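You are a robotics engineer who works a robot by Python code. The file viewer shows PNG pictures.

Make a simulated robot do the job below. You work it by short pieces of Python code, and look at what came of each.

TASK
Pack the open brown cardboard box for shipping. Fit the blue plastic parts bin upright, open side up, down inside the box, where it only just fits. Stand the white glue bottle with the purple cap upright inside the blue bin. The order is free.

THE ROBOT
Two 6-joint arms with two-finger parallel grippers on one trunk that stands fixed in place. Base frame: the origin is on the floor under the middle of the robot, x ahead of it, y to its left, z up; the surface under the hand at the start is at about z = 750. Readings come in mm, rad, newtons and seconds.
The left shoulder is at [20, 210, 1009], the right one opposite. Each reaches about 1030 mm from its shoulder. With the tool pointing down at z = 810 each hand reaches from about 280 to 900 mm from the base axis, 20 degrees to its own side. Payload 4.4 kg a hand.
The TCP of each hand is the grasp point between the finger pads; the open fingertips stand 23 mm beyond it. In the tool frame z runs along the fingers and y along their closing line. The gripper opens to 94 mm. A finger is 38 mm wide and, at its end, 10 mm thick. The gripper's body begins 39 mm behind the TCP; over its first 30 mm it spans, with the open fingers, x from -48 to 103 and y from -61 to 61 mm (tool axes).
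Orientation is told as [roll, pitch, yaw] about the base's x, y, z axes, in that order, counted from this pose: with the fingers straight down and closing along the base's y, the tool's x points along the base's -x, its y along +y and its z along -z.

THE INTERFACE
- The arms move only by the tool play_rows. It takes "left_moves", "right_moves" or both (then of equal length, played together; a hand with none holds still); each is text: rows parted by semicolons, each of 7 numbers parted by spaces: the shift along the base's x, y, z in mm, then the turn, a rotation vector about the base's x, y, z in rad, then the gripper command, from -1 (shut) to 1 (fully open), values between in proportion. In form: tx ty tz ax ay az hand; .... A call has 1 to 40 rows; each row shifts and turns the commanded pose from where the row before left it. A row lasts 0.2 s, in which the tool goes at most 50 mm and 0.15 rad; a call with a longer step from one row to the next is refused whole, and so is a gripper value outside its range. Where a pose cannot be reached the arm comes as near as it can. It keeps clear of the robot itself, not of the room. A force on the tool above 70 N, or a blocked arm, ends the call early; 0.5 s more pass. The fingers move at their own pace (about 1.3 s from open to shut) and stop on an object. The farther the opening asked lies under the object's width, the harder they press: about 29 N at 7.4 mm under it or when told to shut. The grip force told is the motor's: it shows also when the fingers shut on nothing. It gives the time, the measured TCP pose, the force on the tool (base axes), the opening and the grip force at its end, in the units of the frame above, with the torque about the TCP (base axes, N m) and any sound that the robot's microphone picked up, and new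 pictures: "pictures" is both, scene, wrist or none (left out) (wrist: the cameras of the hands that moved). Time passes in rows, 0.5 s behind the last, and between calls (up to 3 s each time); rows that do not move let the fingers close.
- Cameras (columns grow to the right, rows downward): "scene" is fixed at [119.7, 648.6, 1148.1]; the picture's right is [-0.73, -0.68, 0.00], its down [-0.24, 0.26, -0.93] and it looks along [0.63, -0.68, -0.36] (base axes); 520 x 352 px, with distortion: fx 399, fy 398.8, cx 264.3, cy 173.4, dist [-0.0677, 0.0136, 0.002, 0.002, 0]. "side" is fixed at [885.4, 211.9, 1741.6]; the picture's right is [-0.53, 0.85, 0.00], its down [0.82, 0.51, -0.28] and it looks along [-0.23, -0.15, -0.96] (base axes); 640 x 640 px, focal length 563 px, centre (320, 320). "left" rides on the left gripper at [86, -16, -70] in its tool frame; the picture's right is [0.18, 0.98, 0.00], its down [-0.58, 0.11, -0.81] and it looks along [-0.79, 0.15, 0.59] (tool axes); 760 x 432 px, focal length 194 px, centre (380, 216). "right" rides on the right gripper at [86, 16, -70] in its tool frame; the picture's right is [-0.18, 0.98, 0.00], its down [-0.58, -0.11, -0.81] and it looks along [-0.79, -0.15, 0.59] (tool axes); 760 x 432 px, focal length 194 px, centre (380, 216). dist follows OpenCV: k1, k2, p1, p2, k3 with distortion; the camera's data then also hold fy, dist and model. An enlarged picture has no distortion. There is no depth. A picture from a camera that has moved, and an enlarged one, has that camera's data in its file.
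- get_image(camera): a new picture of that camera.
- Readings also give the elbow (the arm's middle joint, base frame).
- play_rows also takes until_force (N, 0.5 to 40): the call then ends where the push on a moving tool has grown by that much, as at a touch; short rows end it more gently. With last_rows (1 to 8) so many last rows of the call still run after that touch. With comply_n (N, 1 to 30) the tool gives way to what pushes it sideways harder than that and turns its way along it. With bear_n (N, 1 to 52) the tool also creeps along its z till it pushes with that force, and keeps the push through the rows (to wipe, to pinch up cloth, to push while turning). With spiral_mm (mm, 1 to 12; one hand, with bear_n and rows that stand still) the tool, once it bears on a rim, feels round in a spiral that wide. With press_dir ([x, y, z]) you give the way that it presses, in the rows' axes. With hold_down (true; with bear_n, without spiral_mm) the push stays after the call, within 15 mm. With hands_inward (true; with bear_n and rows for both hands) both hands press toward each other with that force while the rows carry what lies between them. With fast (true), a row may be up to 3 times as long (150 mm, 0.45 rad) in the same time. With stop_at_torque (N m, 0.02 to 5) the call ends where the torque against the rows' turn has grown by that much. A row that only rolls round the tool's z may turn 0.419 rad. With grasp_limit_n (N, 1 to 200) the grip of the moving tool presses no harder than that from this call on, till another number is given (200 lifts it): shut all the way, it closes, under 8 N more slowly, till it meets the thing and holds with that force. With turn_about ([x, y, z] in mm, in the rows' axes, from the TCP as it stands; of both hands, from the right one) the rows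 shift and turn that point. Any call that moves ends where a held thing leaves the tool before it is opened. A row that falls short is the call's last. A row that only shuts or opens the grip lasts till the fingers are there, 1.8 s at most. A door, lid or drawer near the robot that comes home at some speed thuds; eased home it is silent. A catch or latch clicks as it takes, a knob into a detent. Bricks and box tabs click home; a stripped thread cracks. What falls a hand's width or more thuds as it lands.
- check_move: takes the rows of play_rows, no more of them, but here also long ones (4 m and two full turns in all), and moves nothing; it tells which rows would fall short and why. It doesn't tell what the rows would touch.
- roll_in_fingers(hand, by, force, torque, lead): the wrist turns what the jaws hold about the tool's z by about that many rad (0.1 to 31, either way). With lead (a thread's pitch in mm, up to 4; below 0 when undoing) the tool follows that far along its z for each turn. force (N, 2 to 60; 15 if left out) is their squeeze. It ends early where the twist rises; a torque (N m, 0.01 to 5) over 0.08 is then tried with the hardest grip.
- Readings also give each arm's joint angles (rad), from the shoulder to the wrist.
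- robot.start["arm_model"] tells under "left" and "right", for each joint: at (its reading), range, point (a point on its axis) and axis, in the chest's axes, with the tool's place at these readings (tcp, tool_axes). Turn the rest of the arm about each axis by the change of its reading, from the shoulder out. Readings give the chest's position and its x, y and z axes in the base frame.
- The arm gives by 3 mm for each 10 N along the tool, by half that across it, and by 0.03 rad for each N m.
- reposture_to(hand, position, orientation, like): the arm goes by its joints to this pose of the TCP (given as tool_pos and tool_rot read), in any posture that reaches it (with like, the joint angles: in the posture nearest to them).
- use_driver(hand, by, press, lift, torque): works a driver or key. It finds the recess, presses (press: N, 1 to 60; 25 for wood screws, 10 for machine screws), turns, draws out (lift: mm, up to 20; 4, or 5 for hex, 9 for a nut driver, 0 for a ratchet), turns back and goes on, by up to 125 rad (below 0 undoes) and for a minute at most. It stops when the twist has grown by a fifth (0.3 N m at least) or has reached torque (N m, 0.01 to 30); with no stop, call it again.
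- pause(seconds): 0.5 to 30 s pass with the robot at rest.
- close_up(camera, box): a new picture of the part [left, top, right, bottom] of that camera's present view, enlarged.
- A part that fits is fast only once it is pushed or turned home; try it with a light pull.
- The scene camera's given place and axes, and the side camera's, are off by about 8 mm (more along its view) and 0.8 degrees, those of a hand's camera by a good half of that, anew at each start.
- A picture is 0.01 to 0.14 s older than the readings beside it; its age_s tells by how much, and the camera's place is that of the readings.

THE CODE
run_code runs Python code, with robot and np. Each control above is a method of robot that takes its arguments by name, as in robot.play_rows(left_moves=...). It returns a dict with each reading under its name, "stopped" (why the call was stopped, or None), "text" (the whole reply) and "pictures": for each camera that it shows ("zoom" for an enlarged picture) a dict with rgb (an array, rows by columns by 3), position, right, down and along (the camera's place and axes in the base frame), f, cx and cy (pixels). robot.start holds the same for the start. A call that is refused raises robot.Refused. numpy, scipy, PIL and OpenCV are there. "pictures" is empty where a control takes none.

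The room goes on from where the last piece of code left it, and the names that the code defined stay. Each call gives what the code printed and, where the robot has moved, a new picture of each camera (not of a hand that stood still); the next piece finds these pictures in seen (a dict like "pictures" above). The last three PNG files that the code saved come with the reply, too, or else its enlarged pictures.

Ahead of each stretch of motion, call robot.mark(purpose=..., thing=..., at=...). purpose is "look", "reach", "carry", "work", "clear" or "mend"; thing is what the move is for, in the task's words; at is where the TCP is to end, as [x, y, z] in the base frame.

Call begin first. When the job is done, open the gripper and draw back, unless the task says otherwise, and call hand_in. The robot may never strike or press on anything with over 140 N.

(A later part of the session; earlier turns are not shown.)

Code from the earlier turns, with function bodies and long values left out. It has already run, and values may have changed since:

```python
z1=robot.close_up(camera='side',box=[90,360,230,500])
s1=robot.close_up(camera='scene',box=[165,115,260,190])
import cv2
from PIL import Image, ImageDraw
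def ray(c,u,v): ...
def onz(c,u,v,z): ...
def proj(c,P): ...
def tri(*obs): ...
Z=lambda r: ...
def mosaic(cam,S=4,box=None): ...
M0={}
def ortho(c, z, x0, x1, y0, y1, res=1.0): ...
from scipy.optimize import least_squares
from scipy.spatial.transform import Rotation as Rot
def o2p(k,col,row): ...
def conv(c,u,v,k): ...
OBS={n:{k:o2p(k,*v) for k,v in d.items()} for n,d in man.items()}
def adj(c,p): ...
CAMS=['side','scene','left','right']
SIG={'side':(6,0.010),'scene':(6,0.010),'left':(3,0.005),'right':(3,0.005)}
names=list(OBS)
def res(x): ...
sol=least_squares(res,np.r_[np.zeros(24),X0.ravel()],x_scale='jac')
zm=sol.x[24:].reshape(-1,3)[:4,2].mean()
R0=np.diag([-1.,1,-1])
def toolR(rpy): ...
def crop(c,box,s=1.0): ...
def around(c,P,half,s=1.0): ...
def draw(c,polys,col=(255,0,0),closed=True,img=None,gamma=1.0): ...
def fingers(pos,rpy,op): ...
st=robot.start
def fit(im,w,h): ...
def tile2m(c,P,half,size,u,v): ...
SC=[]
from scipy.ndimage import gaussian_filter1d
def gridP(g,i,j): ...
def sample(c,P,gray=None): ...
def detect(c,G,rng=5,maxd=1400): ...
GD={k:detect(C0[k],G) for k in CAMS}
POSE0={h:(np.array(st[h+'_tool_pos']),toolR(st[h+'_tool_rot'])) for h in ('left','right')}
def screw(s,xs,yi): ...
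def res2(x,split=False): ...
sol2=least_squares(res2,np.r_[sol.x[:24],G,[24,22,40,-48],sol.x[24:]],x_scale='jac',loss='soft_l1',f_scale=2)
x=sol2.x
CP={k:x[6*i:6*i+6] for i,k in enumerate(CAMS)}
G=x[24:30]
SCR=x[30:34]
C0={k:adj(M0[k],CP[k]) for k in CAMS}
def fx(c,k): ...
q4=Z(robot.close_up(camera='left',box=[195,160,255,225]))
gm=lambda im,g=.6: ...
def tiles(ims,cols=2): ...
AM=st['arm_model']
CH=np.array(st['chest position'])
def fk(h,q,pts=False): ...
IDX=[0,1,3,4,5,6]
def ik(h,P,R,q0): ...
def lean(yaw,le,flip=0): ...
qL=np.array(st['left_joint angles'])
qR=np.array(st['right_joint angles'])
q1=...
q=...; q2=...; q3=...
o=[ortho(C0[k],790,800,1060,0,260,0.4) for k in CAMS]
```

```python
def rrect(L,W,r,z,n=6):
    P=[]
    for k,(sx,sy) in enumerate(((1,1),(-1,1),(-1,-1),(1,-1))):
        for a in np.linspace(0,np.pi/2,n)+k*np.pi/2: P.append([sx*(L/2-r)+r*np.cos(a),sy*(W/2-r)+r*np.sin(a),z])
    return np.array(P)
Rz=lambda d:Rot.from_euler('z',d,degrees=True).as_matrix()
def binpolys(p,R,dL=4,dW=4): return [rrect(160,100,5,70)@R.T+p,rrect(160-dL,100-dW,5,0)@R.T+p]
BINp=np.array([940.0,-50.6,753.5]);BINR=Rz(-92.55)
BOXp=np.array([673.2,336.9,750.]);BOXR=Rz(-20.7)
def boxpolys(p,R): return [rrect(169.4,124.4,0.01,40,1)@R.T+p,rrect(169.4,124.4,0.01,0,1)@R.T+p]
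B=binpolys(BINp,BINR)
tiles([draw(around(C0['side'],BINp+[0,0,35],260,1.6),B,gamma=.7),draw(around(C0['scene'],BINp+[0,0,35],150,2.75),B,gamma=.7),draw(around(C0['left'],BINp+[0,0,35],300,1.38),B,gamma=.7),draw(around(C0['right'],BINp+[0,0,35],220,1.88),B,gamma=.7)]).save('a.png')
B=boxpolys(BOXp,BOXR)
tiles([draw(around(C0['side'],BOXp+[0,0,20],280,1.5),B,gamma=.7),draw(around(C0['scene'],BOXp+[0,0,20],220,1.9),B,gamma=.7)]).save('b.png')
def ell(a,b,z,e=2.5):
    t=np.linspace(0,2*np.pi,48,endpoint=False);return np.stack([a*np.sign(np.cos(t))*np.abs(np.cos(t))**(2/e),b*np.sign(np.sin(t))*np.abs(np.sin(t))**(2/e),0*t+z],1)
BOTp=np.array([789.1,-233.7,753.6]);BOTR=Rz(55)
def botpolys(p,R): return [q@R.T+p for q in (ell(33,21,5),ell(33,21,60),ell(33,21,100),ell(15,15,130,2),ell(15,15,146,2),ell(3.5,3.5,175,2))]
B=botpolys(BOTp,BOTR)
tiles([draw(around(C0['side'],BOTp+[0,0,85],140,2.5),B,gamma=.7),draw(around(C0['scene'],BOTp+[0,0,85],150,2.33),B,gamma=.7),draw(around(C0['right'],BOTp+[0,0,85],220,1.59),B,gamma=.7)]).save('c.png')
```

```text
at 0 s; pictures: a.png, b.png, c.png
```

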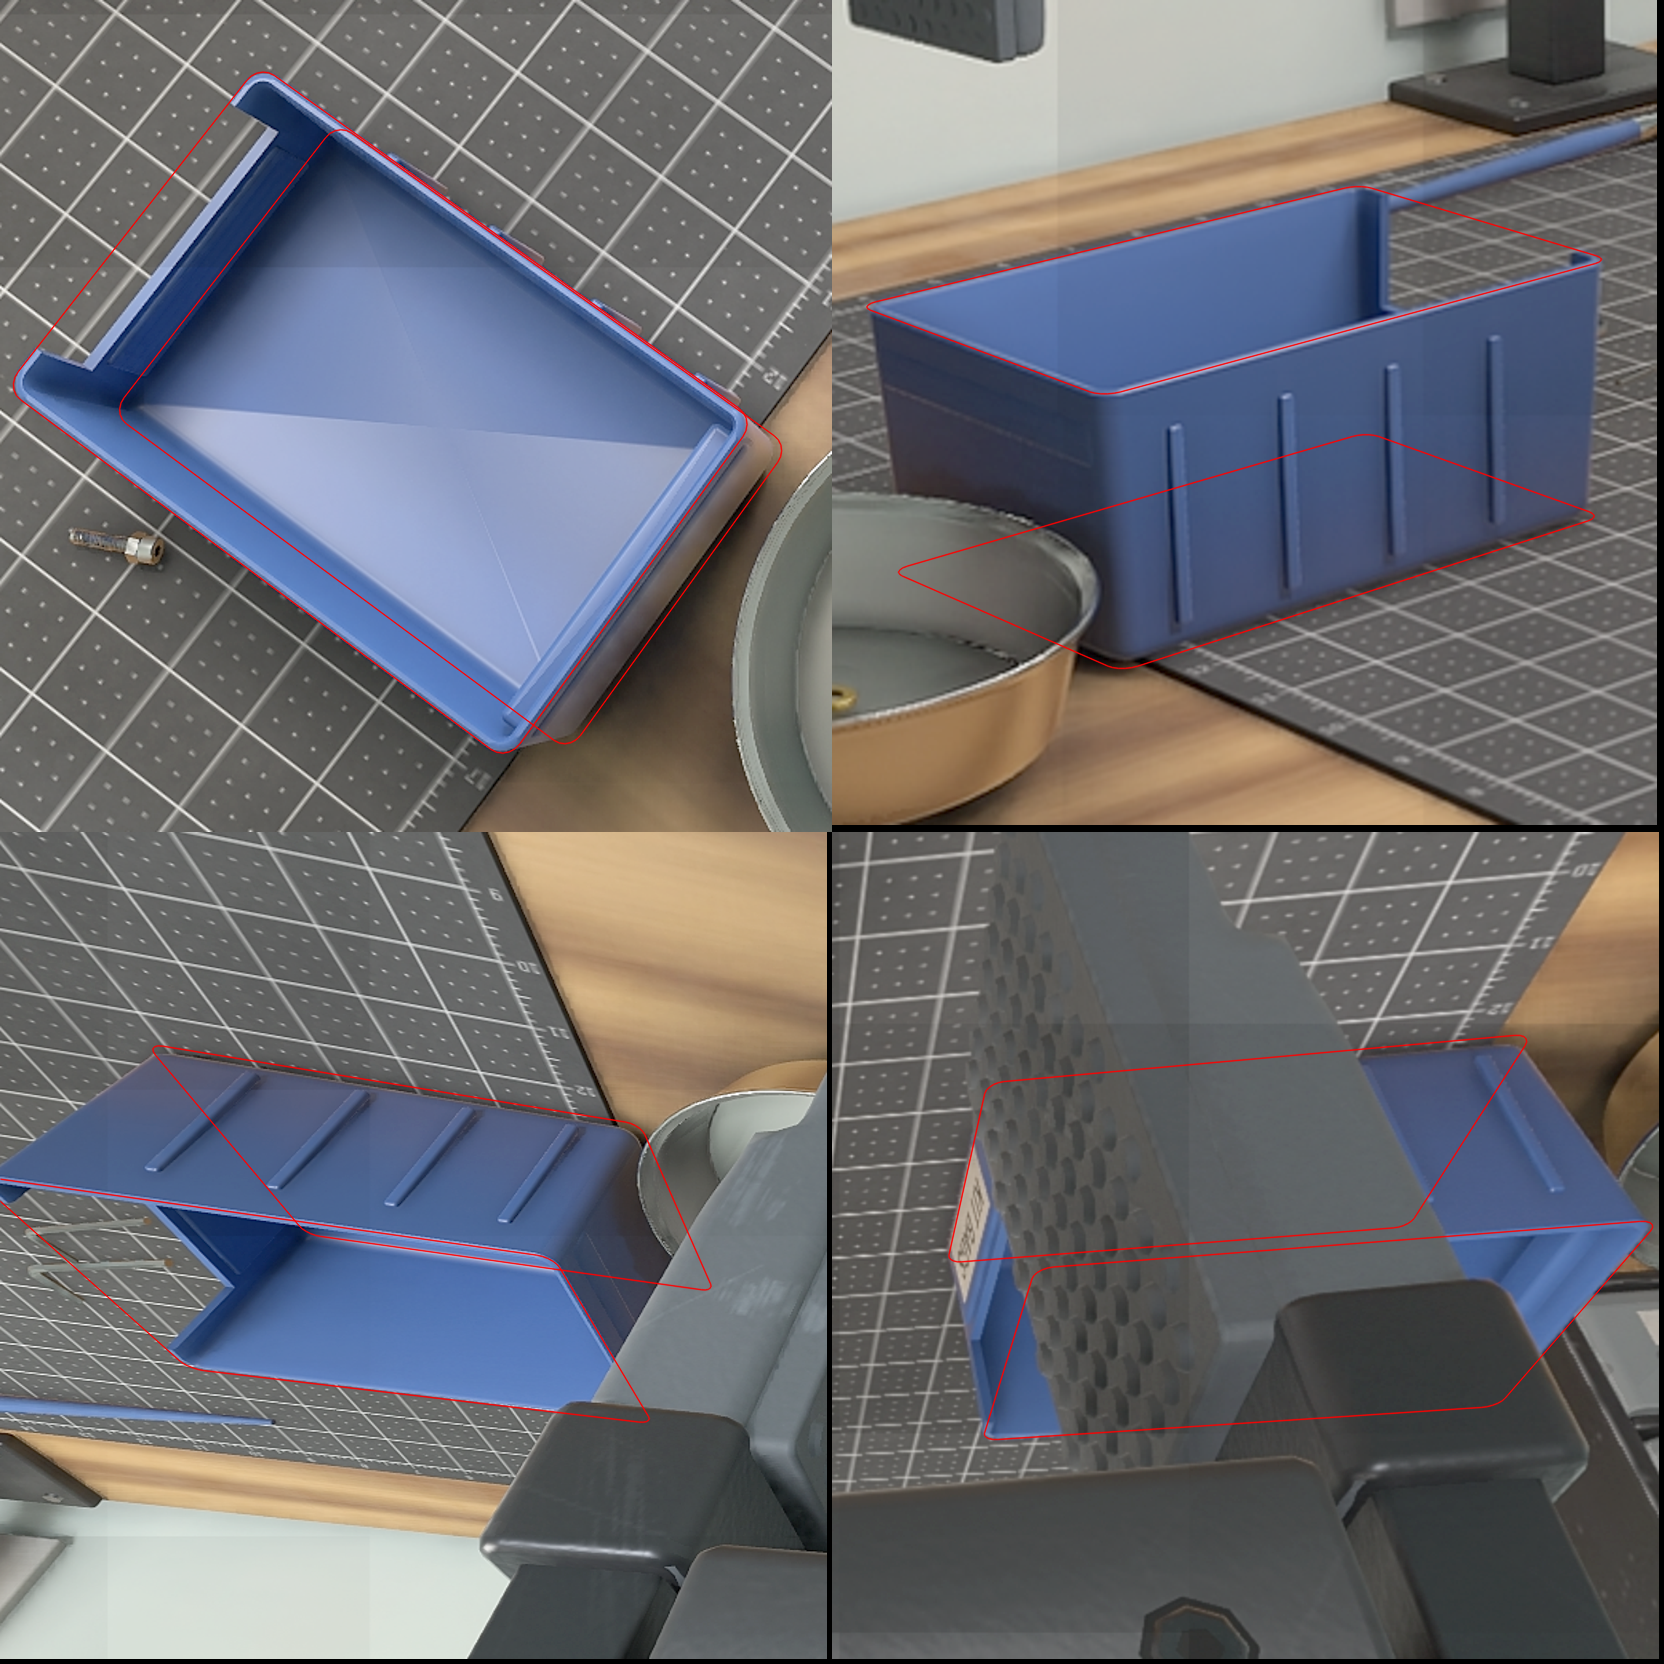

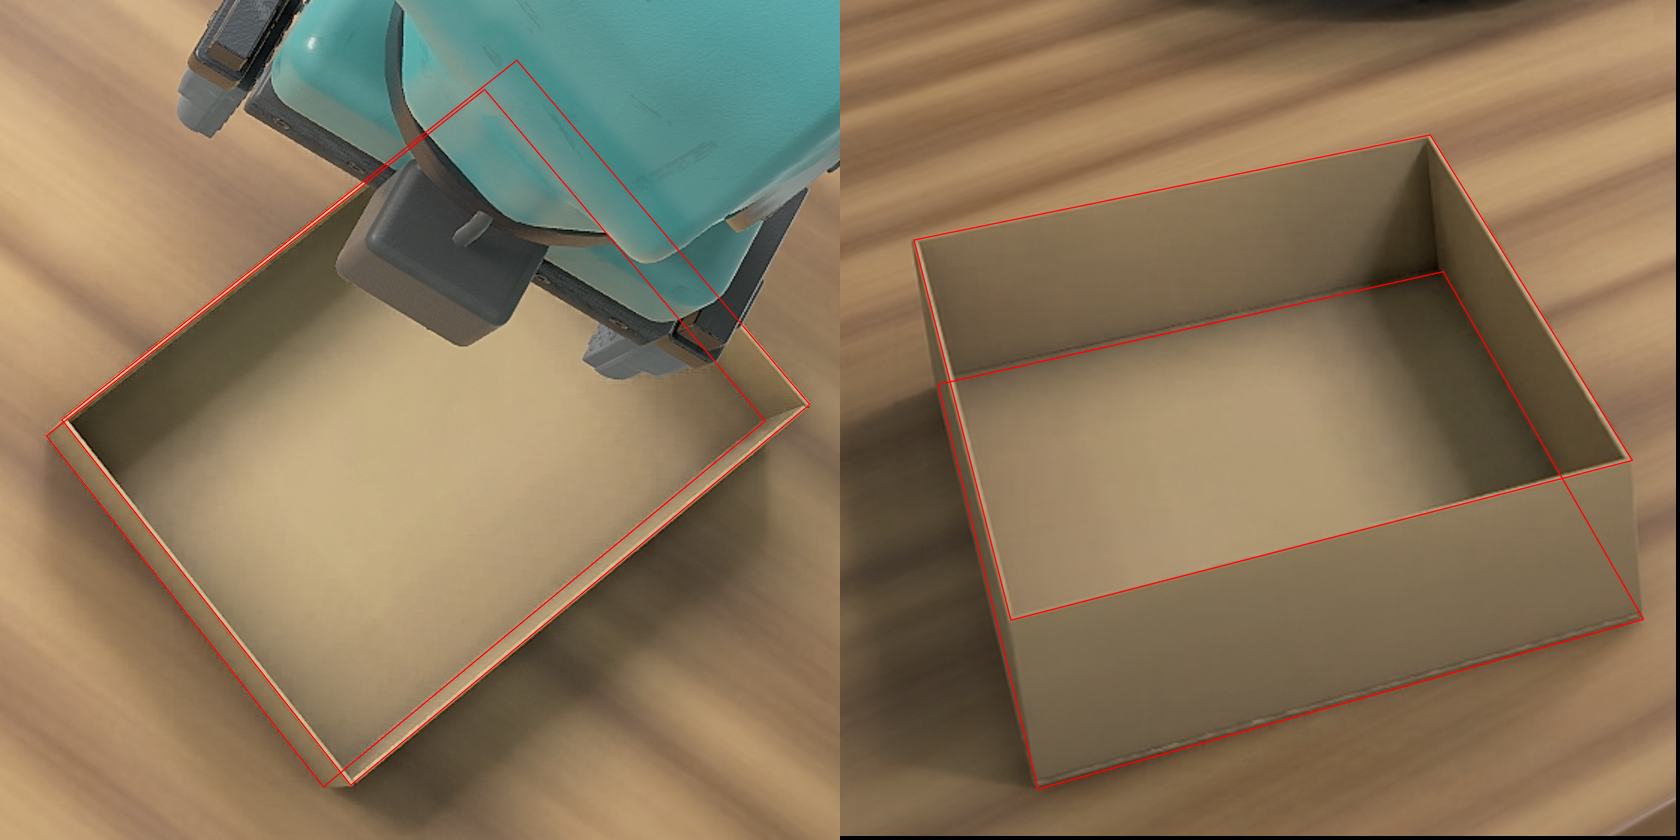

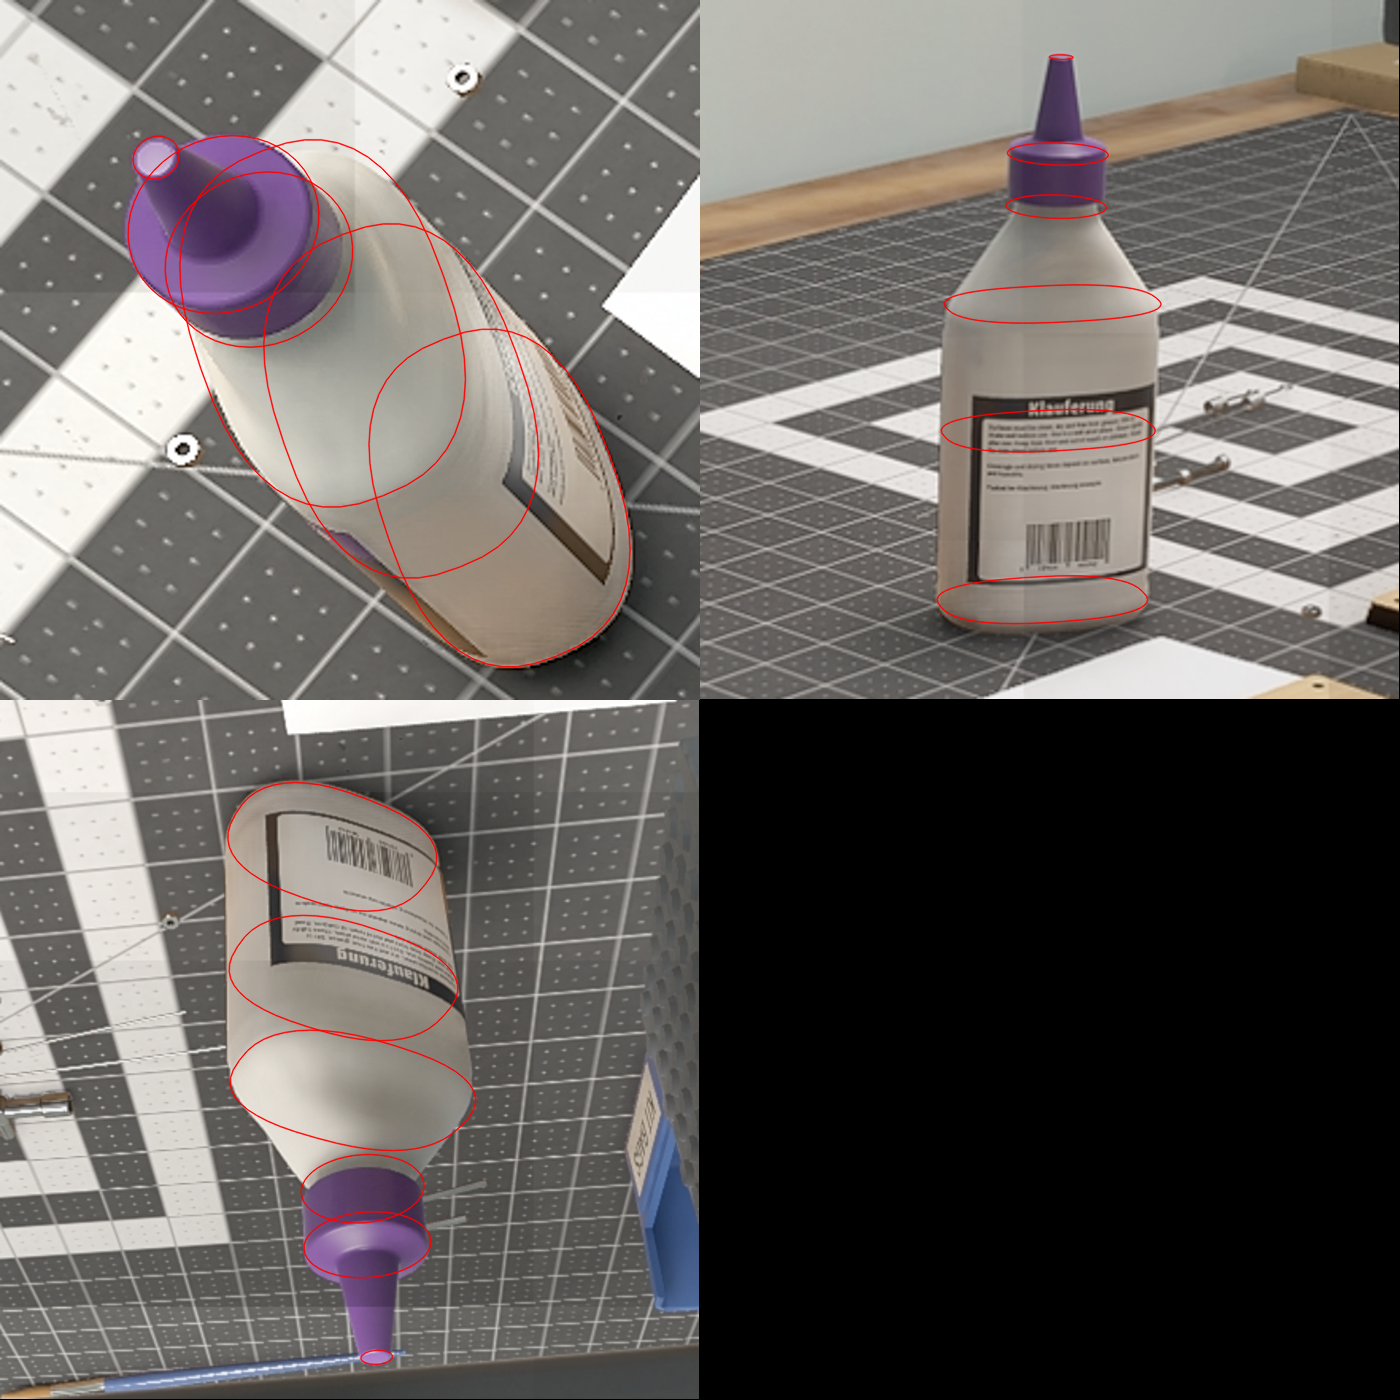

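```python
from scipy.special import comb
CMD={h:[POSE0[h][0].copy(),POSE0[h][1].copy(),1.0] for h in ('left','right')}
g_of=lambda mm:mm/47.-1
def bez(ctrl,t):
    ctrl=np.array(ctrl,float);n=len(ctrl)-1;t=np.asarray(t)[:,None]
    return sum(comb(n,k)*t**k*(1-t)**(n-k)*ctrl[k] for k in range(n+1))
sm=lambda x:(lambda y:y*y*(3-2*y))(np.clip(x,0,1))
def plan(h,ctrl,R1,g1=None,n=10,rwin=None,gwin=(0,0.7)):
    p0,Ra,g0=CMD[h];g1=g0 if g1 is None else g1
    tt=np.linspace(0,1,400);C=bez([p0]+list(ctrl),tt);L=np.r_[0,np.cumsum(np.linalg.norm(np.diff(C,axis=0),axis=1))]+1e-9*tt
    u=np.arange(1,n+1)/n;s=sm(u)
    P=np.stack([np.interp(s*L[-1],L,C[:,k]) for k in range(3)],1)
    rv=Rot.from_matrix(R1@Ra.T).as_rotvec();sr=s if rwin is None else sm((u-rwin[0])/(rwin[1]-rwin[0]))
    gs=g0+(g1-g0)*np.clip((u-gwin[0])/(gwin[1]-gwin[0]),0,1)
    return [[P[i],Rot.from_rotvec(rv*sr[i]).as_matrix()@Ra,float(gs[i])] for i in range(n)]
def rows(h,path):
    p,R,_=CMD[h];o=[];mx=[0,0]
    for P,Rn,g in path:
        d=P-p;rv=Rot.from_matrix(Rn@R.T).as_rotvec();mx=[max(mx[0],np.linalg.norm(d)),max(mx[1],np.linalg.norm(rv))]
        o.append('%.2f %.2f %.2f %.5f %.5f %.5f %.3f'%(*d,*rv,g));p,R=P,Rn
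    print('rows',len(o),'max step',np.round(mx,3))
    return '; '.join(o)
LAST=st
def play(h,path,**kw):
    global LAST
    r=robot.play_rows(**{h+'_moves':rows(h,path)},**kw);LAST=r
    CMD[h]=[path[-1][0].copy(),path[-1][1].copy(),path[-1][2]]
    print('\n'.join(l for l in r['text'].split('\n') if not l.startswith(('chest','right' if h=='left' else 'left'))))
    print('stopped',r['stopped'],'err',np.array(r[h+'_tool_pos'])-CMD[h][0],np.degrees(Rot.from_matrix(toolR(r[h+'_tool_rot'])@CMD[h][1].T).as_rotvec()))
    return r
Rx=lambda d:Rot.from_euler('x',d,degrees=True).as_matrix()
Ry=lambda d:Rot.from_euler('y',d,degrees=True).as_matrix()
RG=Rz(-2.55)@Rx(-2.0)@Ry(-32)@R0
PG=BINp+BINR@np.array([-80+4.0,-4.5,72.0]);print(PG,RG)
PRE=PG+np.array([-14,2,48])
pa=plan('left',[[850,70,975],PRE+[-14,2,45],PRE],RG,g_of(26),n=14)
print(robot.check_move(left_moves=rows('left',pa+[[PG,RG,g_of(26)]]))['text'])
```

```text
[938.89  25.52 825.5 ] [[-0.85  0.04  0.53]
 [ 0.02  1.   -0.05]
 [-0.53 -0.03 -0.85]]
rows 15 max step [50.04  0.06]
every row is in reach
at 0 s; pictures: scene, side
```

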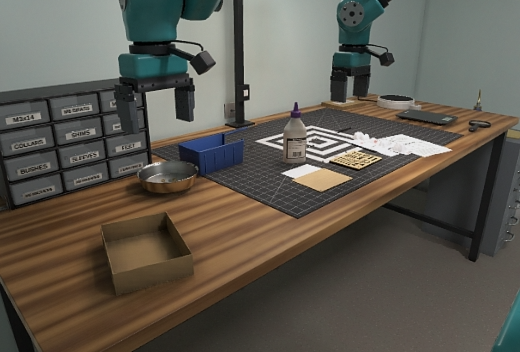

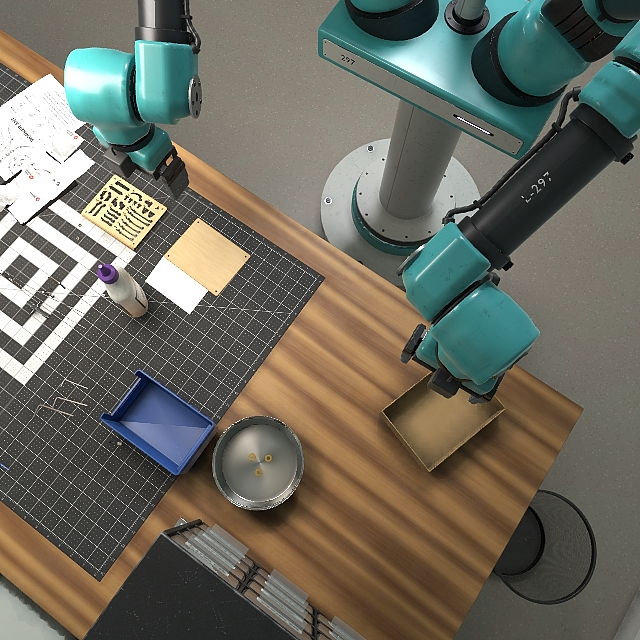

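```python
robot.mark(purpose='reach',thing='blue plastic parts bin',at=[float(v) for v in PG])
r=play('left',pa)
def handfix(c,h,r):
    Rn=toolR(r[h+'_tool_rot'])@POSE0[h][1].T
    return adj(c,np.r_[Rn@CP[h][:3],Rn@CP[h][3:]])
def fixc(c,k): return handfix(c,k,LAST) if k in('left','right') else adj(c,CP[k])
def zoomat(k,P,halfmm):
    b=fixc(robot.get_image(camera=k)['pictures'][k],k);H,W=b['rgb'].shape[:2]
    u,v=proj(b,P);hp=halfmm*b['f']/((np.array(P)-b['position'])@b['along'])
    return fixc(Z(robot.close_up(camera=k,box=[int(max(0,u-hp)),int(max(0,v-hp)),int(min(W,u+hp)),int(min(H,v+hp))])),k)
FL=fingers(r['left_tool_pos'],r['left_tool_rot'],r['left_opening']);B=binpolys(BINp,BINR,7.3,7.3)
FG=fingers(PG,Rot.from_matrix(RG@R0.T).as_euler('xyz'),26)
ims=[]
for k,hm in (('side',80),('scene',70),('left',70),('right',70)):
    c=zoomat(k,PG+[0,0,10],hm);ims.append(draw(c,FG,(0,255,0),img=draw(c,FL+B,gamma=.7)))
tiles(ims).save('a.png')
```

```text
rows 14 max step [42.84  0.06]
t: 3.3
left_tool_pos: [925.0, 26.6, 874.2]
left_tool_rot: [-0.039, -0.556, -0.026]
left_wrist_force: [-0.1, 0.1, 0.6]
left_ft_torque: [-0.02, 0.03, 0.02]
left_opening: 25.5
left_gripper_force: 0.1
left_joint angles: [-0.272, 1.337, 0.0, 0.761, -0.66, 0.658, 0.588]
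left_elbow: [468.9, 116.6, 1116.6]
left joints allow a turn about the tool's z of: [3.491, -2.269]
stopped None err [ 0.11 -0.92  0.7 ] [ 0.11  0.12 -0.12]
at 3 s; pictures: scene, left, side, a.png
```

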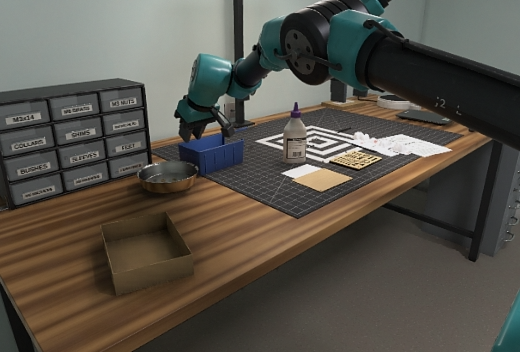

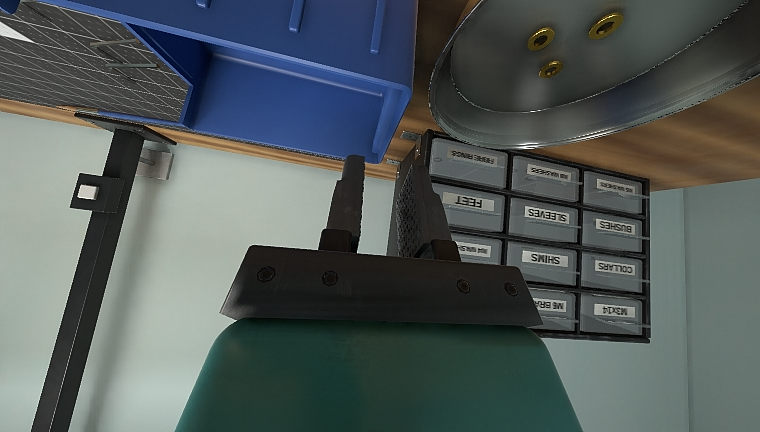

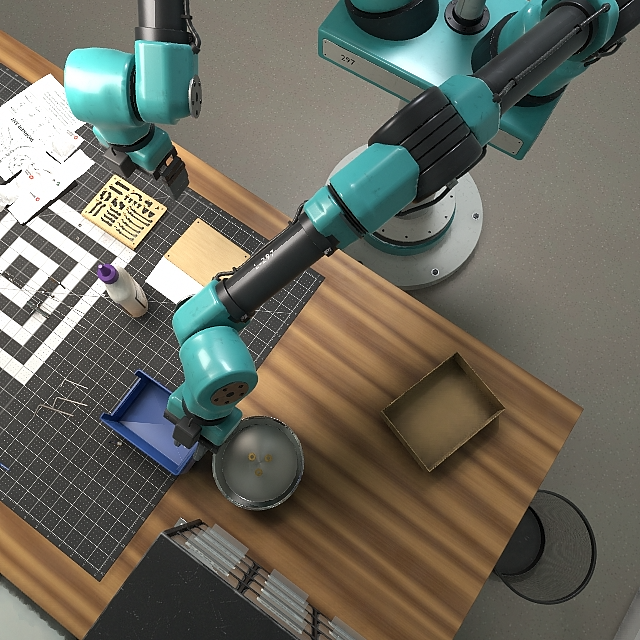

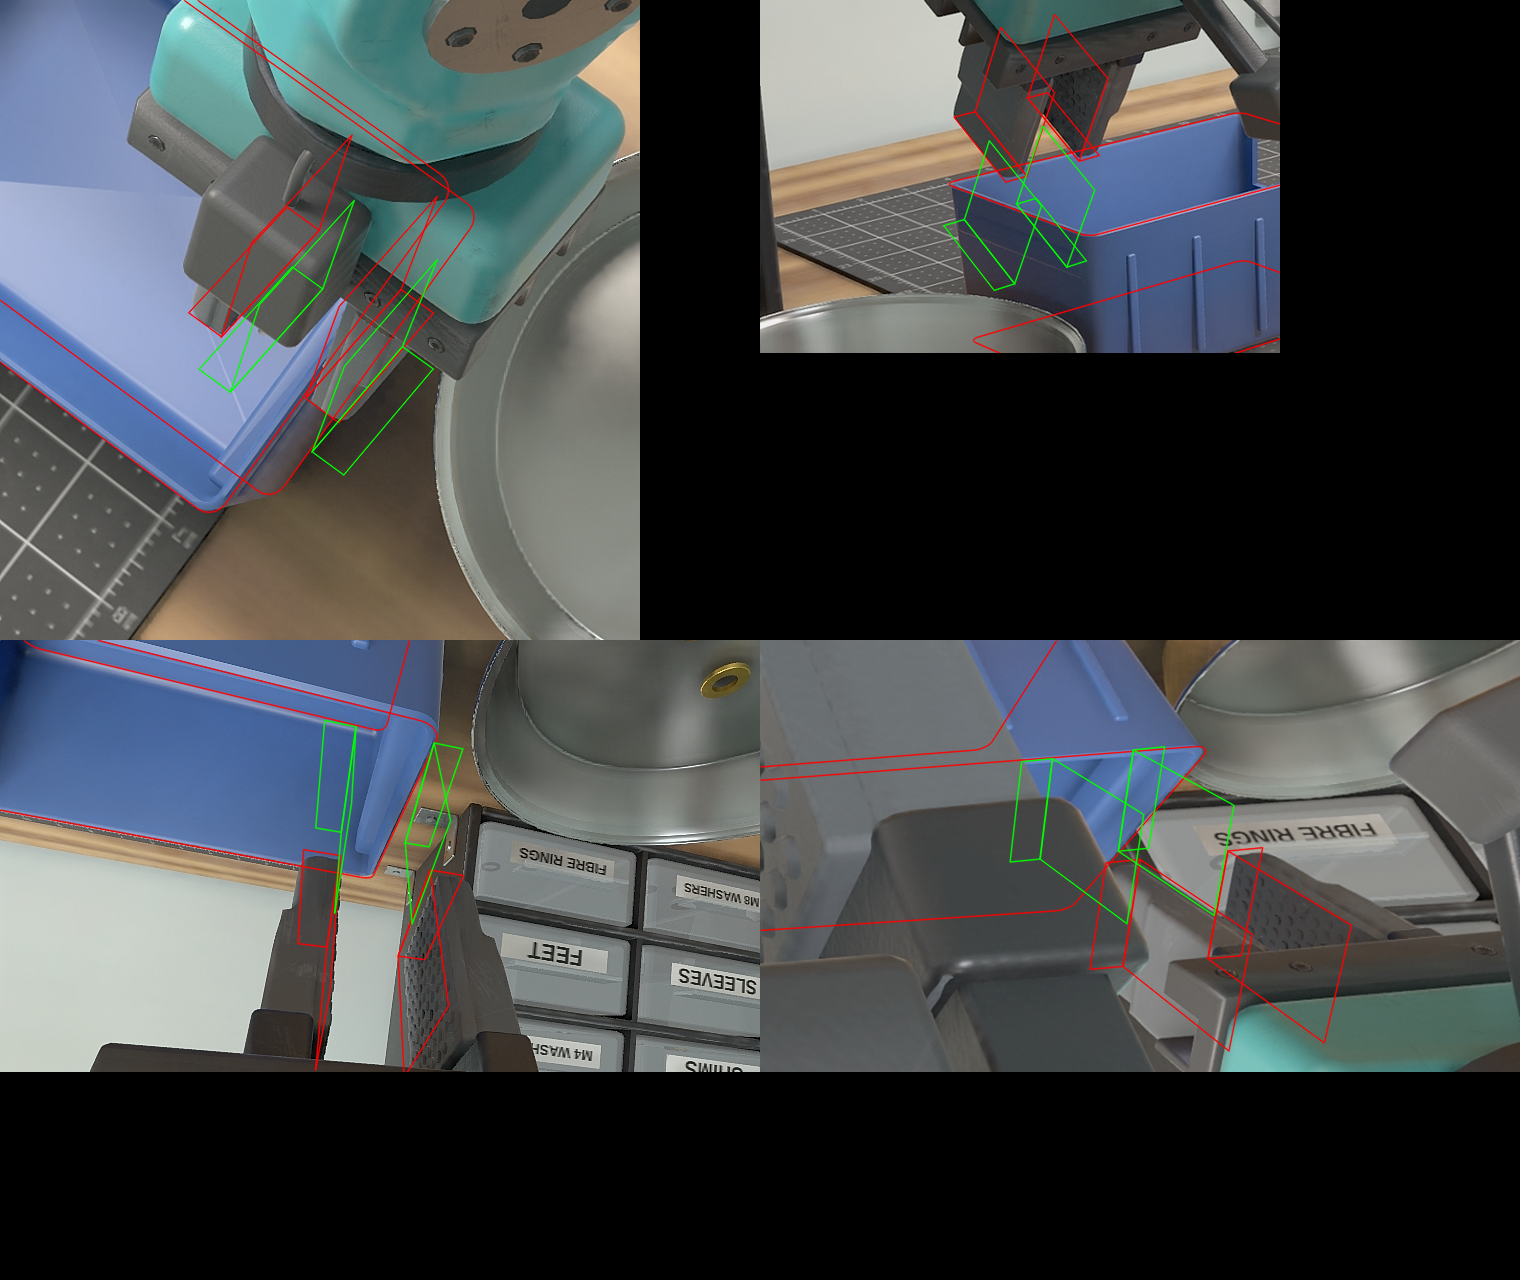

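```python
boxref=zoomat('side',BOXp+[0,0,30],120)
pa=plan('left',[PG+[0,0.5,-0.7]],RG,n=5)
pa+= [[pa[-1][0],RG,-1.0]]
r=play('left',pa)
FL=fingers(r['left_tool_pos'],r['left_tool_rot'],r['left_opening'])
ims=[]
for k,hm in (('side',110),('scene',85),('left',100),('right',70)):
    c=zoomat(k,BINp+[0,20,50],hm);ims.append(draw(c,FL+B,gamma=.7))
tiles(ims).save('a.png')
Image.fromarray(draw(boxref,boxpolys(BOXp,BOXR)[:1])).save('b.png')
```

```text
rows 6 max step [15.01  0.  ]
t: 5.2
left_tool_pos: [938.6, 24.8, 825.3]
left_tool_rot: [-0.042, -0.555, -0.023]
left_wrist_force: [0.2, 1.0, -0.2]
left_ft_torque: [-0.16, 0.05, -0.01]
left_opening: 2.9
left_gripper_force: 28.7
left_joint angles: [-0.253, 1.485, 0.0, 0.541, -0.597, 0.705, 0.497]
left_elbow: [475.7, 98.0, 1045.1]
left joints allow a turn about the tool's z of: [3.491, -2.443]
stopped None err [-0.29 -1.22  0.5 ] [-0.04  0.18 -0.04]
at 5 s; pictures: scene, left, side, a.png, b.png
```

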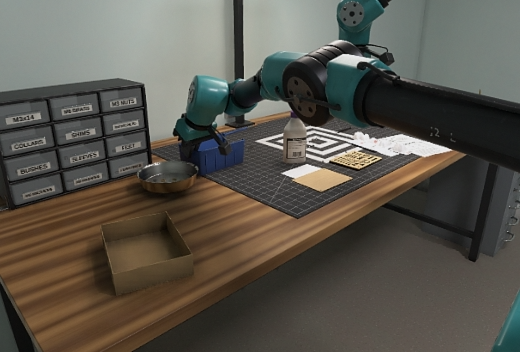

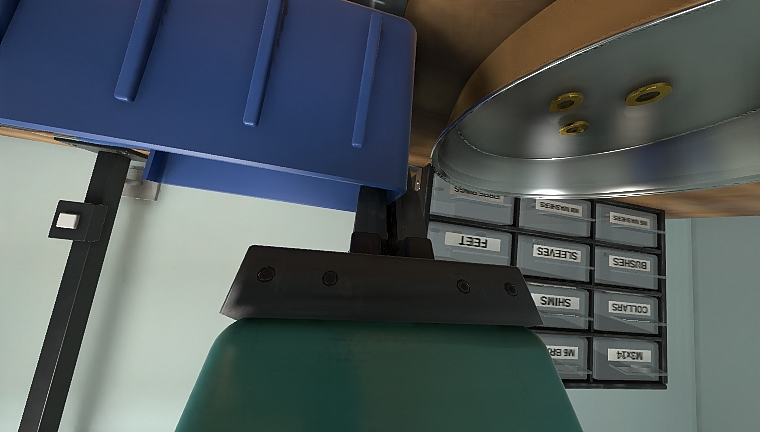

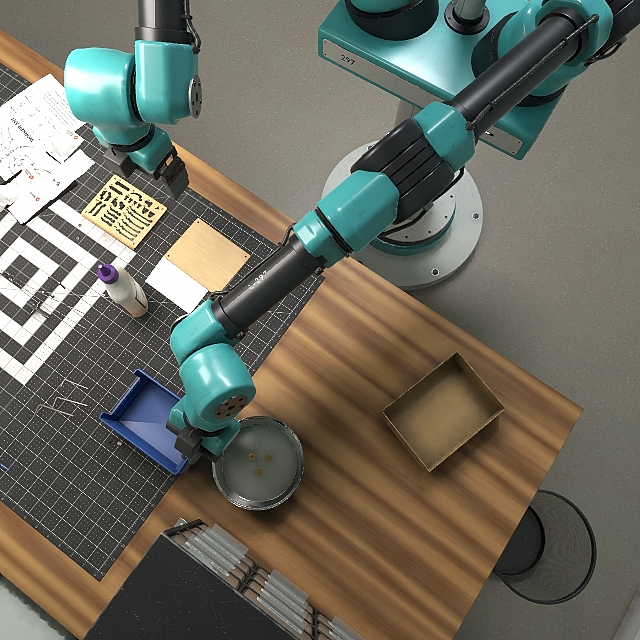

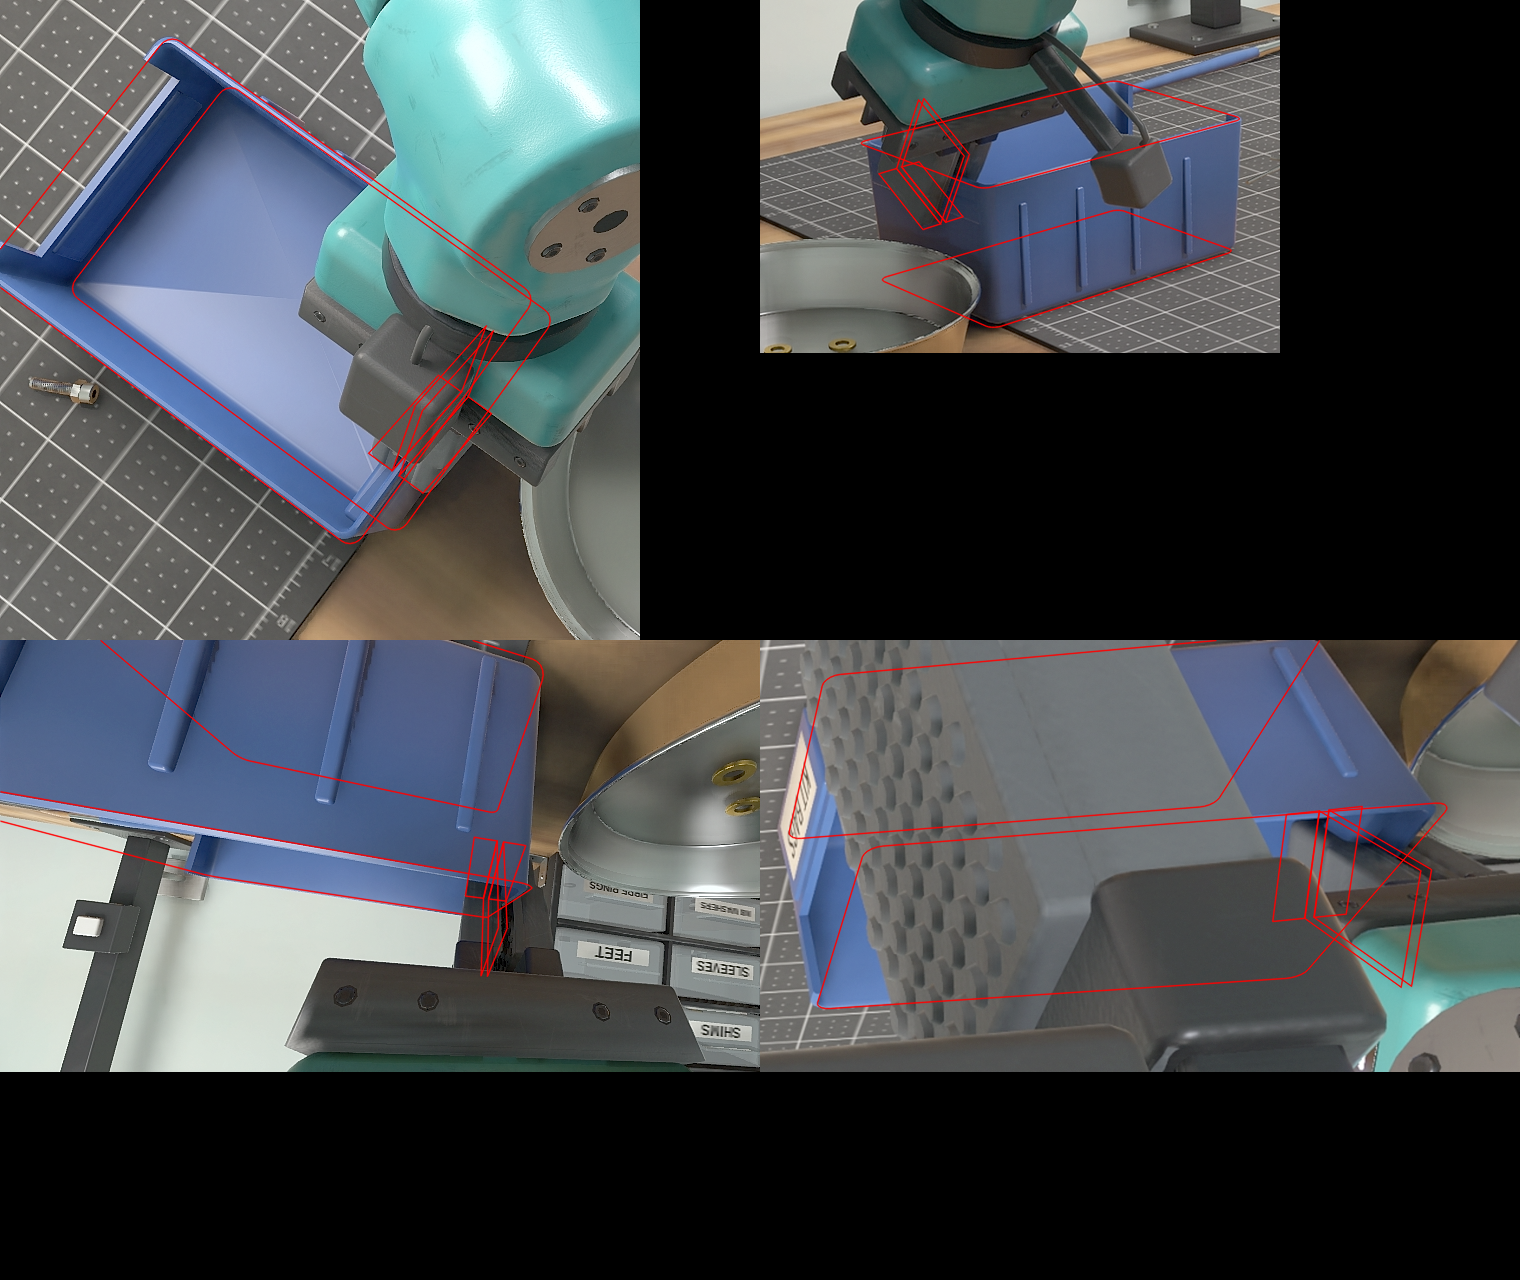

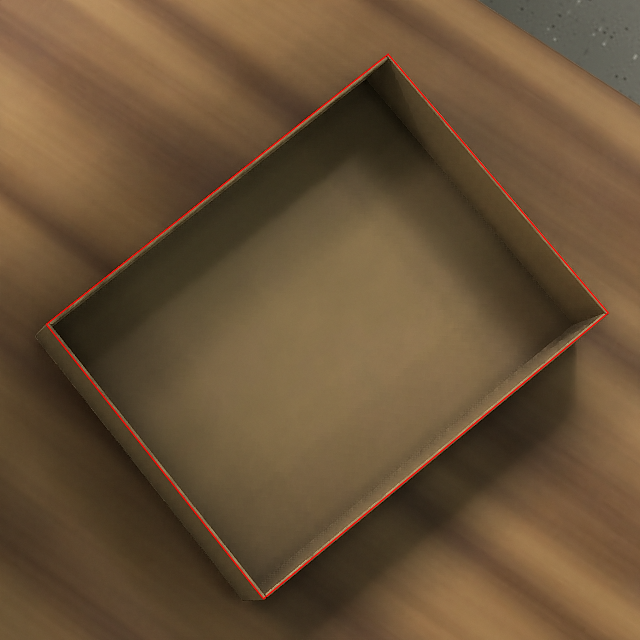

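```python
Pt=np.array(r['left_tool_pos']);Rt=toolR(r['left_tool_rot'])
bp=BINp+BINR@np.array([3.0,0,0])
# expected droop of about 1.2 deg about the wall once it hangs free
D=BINR@Ry(1.2)@BINR.T
HB=[Rt.T@(D@(bp-Pt)),Rt.T@D@BINR]
def tool_for(p,R): Rn=R@HB[1].T;return np.array(p)-Rn@HB[0],Rn
PH,RH=tool_for(BOXp+[0,0,58],BOXR);print(PH)
P0=CMD['left'][0]
pa=plan('left',[P0+[0,0,110],P0+[-25,0,125],PH+[45,-60,60],PH+[0,0,50],PH],RH,n=22,rwin=(0.2,0.95))
q=np.array(r['left_joint angles'])
for P,R,g in pa:
    V=np.vstack(binpolys(P+R@HB[0],R@HB[1],7.3,7.3));q,e=ik('left',P,R,q)
    print(P.round(0),'low %.0f maxx %.0f'%(V[:,2].min(),V[:,0].max()),'bottle %.0f'%np.linalg.norm(V[:,:2]-BOTp[:2],axis=1).min(),q,round(e,1))
print(robot.check_move(left_moves=rows('left',pa+[[PH-[0,0,30],RH,-1],[PH-[0,0,60],RH,-1]]))['text'])
```

```text
[598.31 360.12 879.8 ]
[939.  26. 828.] low 753 maxx 993 bottle 145 [-0.25  1.48  0.    0.54 -0.6   0.7   0.5 ] 0.0
[939.  26. 838.] low 763 maxx 993 bottle 144 [-0.26  1.47  0.    0.55 -0.6   0.71  0.5 ] 0.0
[938.  26. 853.] low 778 maxx 992 bottle 144 [-0.26  1.44  0.    0.58 -0.6   0.72  0.5 ] 0.0
[934.  29. 873.] low 798 maxx 988 bottle 143 [-0.27  1.39  0.    0.64 -0.61  0.71  0.52] 0.0
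[924.  37. 894.] low 819 maxx 978 bottle 143 [-0.27  1.3   0.    0.79 -0.65  0.67  0.58] 0.0
[905.  51. 910.] low 835 maxx 960 bottle 147 [-0.27  1.2   0.    0.97 -0.75  0.6   0.71] 0.0
[883.  71. 921.] low 846 maxx 944 bottle 157 [-0.25  1.1   0.    1.16 -0.88  0.55  0.89] 0.0
[858.  94. 928.] low 853 maxx 929 bottle 172 [-0.23  1.02  0.    1.32 -1.04  0.52  1.11] 0.0
[832. 119. 932.] low 857 maxx 915 bottle 192 [-0.2   0.95  0.    1.47 -1.2   0.51  1.33] 0.0
[805. 145. 934.] low 860 maxx 902 bottle 216 [-0.18  0.88  0.    1.6  -1.33  0.53  1.54] 0.0
[778. 171. 935.] low 861 maxx 888 bottle 243 [-0.15  0.82  0.    1.71 -1.44  0.55  1.72] 0.0
[751. 198. 935.] low 861 maxx 874 bottle 274 [-0.12  0.77  0.    1.8  -1.51  0.59  1.88] 0.0
[724. 225. 934.] low 860 maxx 859 bottle 306 [-0.1   0.73  0.    1.88 -1.55  0.63  2.02] 0.0
[699. 251. 932.] low 859 maxx 844 bottle 339 [-0.07  0.69  0.    1.95 -1.58  0.67  2.13] 0.0
[676. 275. 929.] low 856 maxx 828 bottle 373 [-0.04  0.66  0.    2.01 -1.59  0.71  2.23] 0.0
[654. 298. 925.] low 852 maxx 812 bottle 406 [-0.01  0.63  0.    2.05 -1.6   0.74  2.32] 0.0
[635. 319. 920.] low 847 maxx 797 bottle 437 [ 0.02  0.61  0.    2.09 -1.6   0.76  2.39] 0.0
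[619. 337. 913.] low 841 maxx 783 bottle 464 [ 0.05  0.6   0.    2.13 -1.61  0.78  2.46] 0.0
[606. 350. 904.] low 832 maxx 772 bottle 485 [ 0.08  0.6   0.    2.15 -1.63  0.79  2.52] 0.0
[600. 358. 892.] low 821 maxx 766 bottle 497 [ 0.1   0.61  0.    2.16 -1.65  0.79  2.56] 0.0
[598. 360. 883.] low 811 maxx 764 bottle 501 [ 0.11  0.63  0.    2.16 -1.67  0.79  2.59] 0.0
[598. 360. 880.] low 808 maxx 764 bottle 501 [ 0.11  0.63  0.    2.16 -1.68  0.79  2.6 ] 0.0
rows 24 max step [38.13  0.11]
every row is in reach
at 5 s; pictures: scene, side
```

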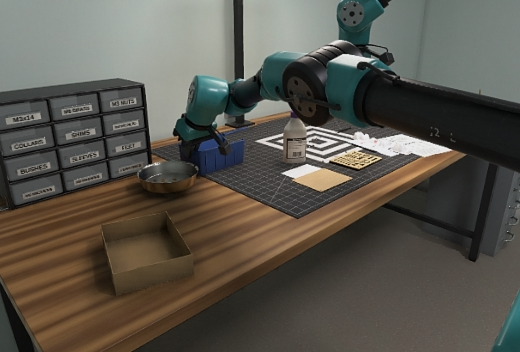

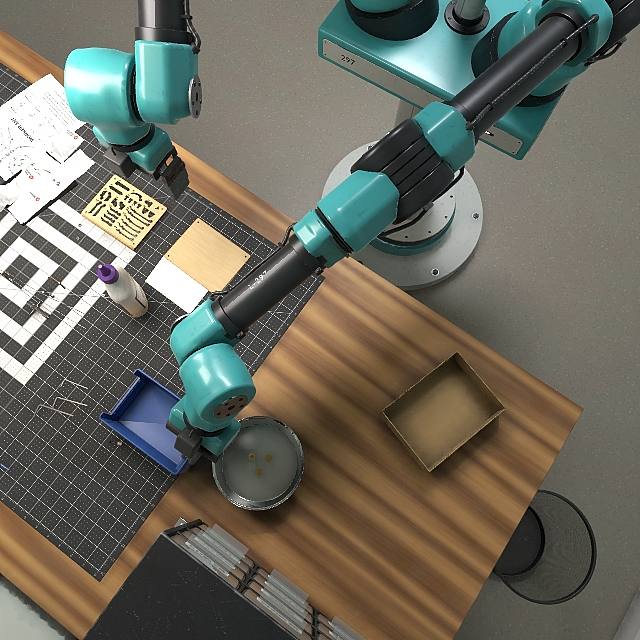

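```python
robot.mark(purpose='carry',thing='blue plastic parts bin',at=[float(v) for v in PH-[0,0,56.5]])
r=play('left',pa)
Pt=np.array(r['left_tool_pos']);Rt=toolR(r['left_tool_rot'])
bp,bR=Pt+Rt@HB[0],Rt@HB[1]
B=binpolys(bp,bR,7.3,7.3);V={}
ims=[]
for k,hm in (('side',125),('scene',95),('left',130)):
    c=V[k]=zoomat(k,bp+[0,0,20],hm);ims.append(draw(c,boxpolys(BOXp,BOXR)[:1],(0,255,0),img=draw(c,B,gamma=.7)))
tiles(ims).save('a.png')
```

```text
rows 22 max step [38.13  0.11]
t: 10.0
left_tool_pos: [596.6, 358.7, 879.8]
left_tool_rot: [-0.064, -0.551, 1.242]
left_wrist_force: [-0.7, 0.2, -2.1]
left_ft_torque: [0.02, 0.09, 0.0]
left_opening: 2.6
left_gripper_force: 29.0
left_joint angles: [0.113, 0.632, 0.0, 2.162, -1.677, 0.791, 2.595]
left_elbow: [324.0, 365.2, 1325.6]
left joints allow a turn about the tool's z of: [5.585, -0.349]
stopped None err [-1.71 -1.42  0.  ] [-0.14  0.18 -0.04]
at 10 s; pictures: scene, left, side, a.png
```

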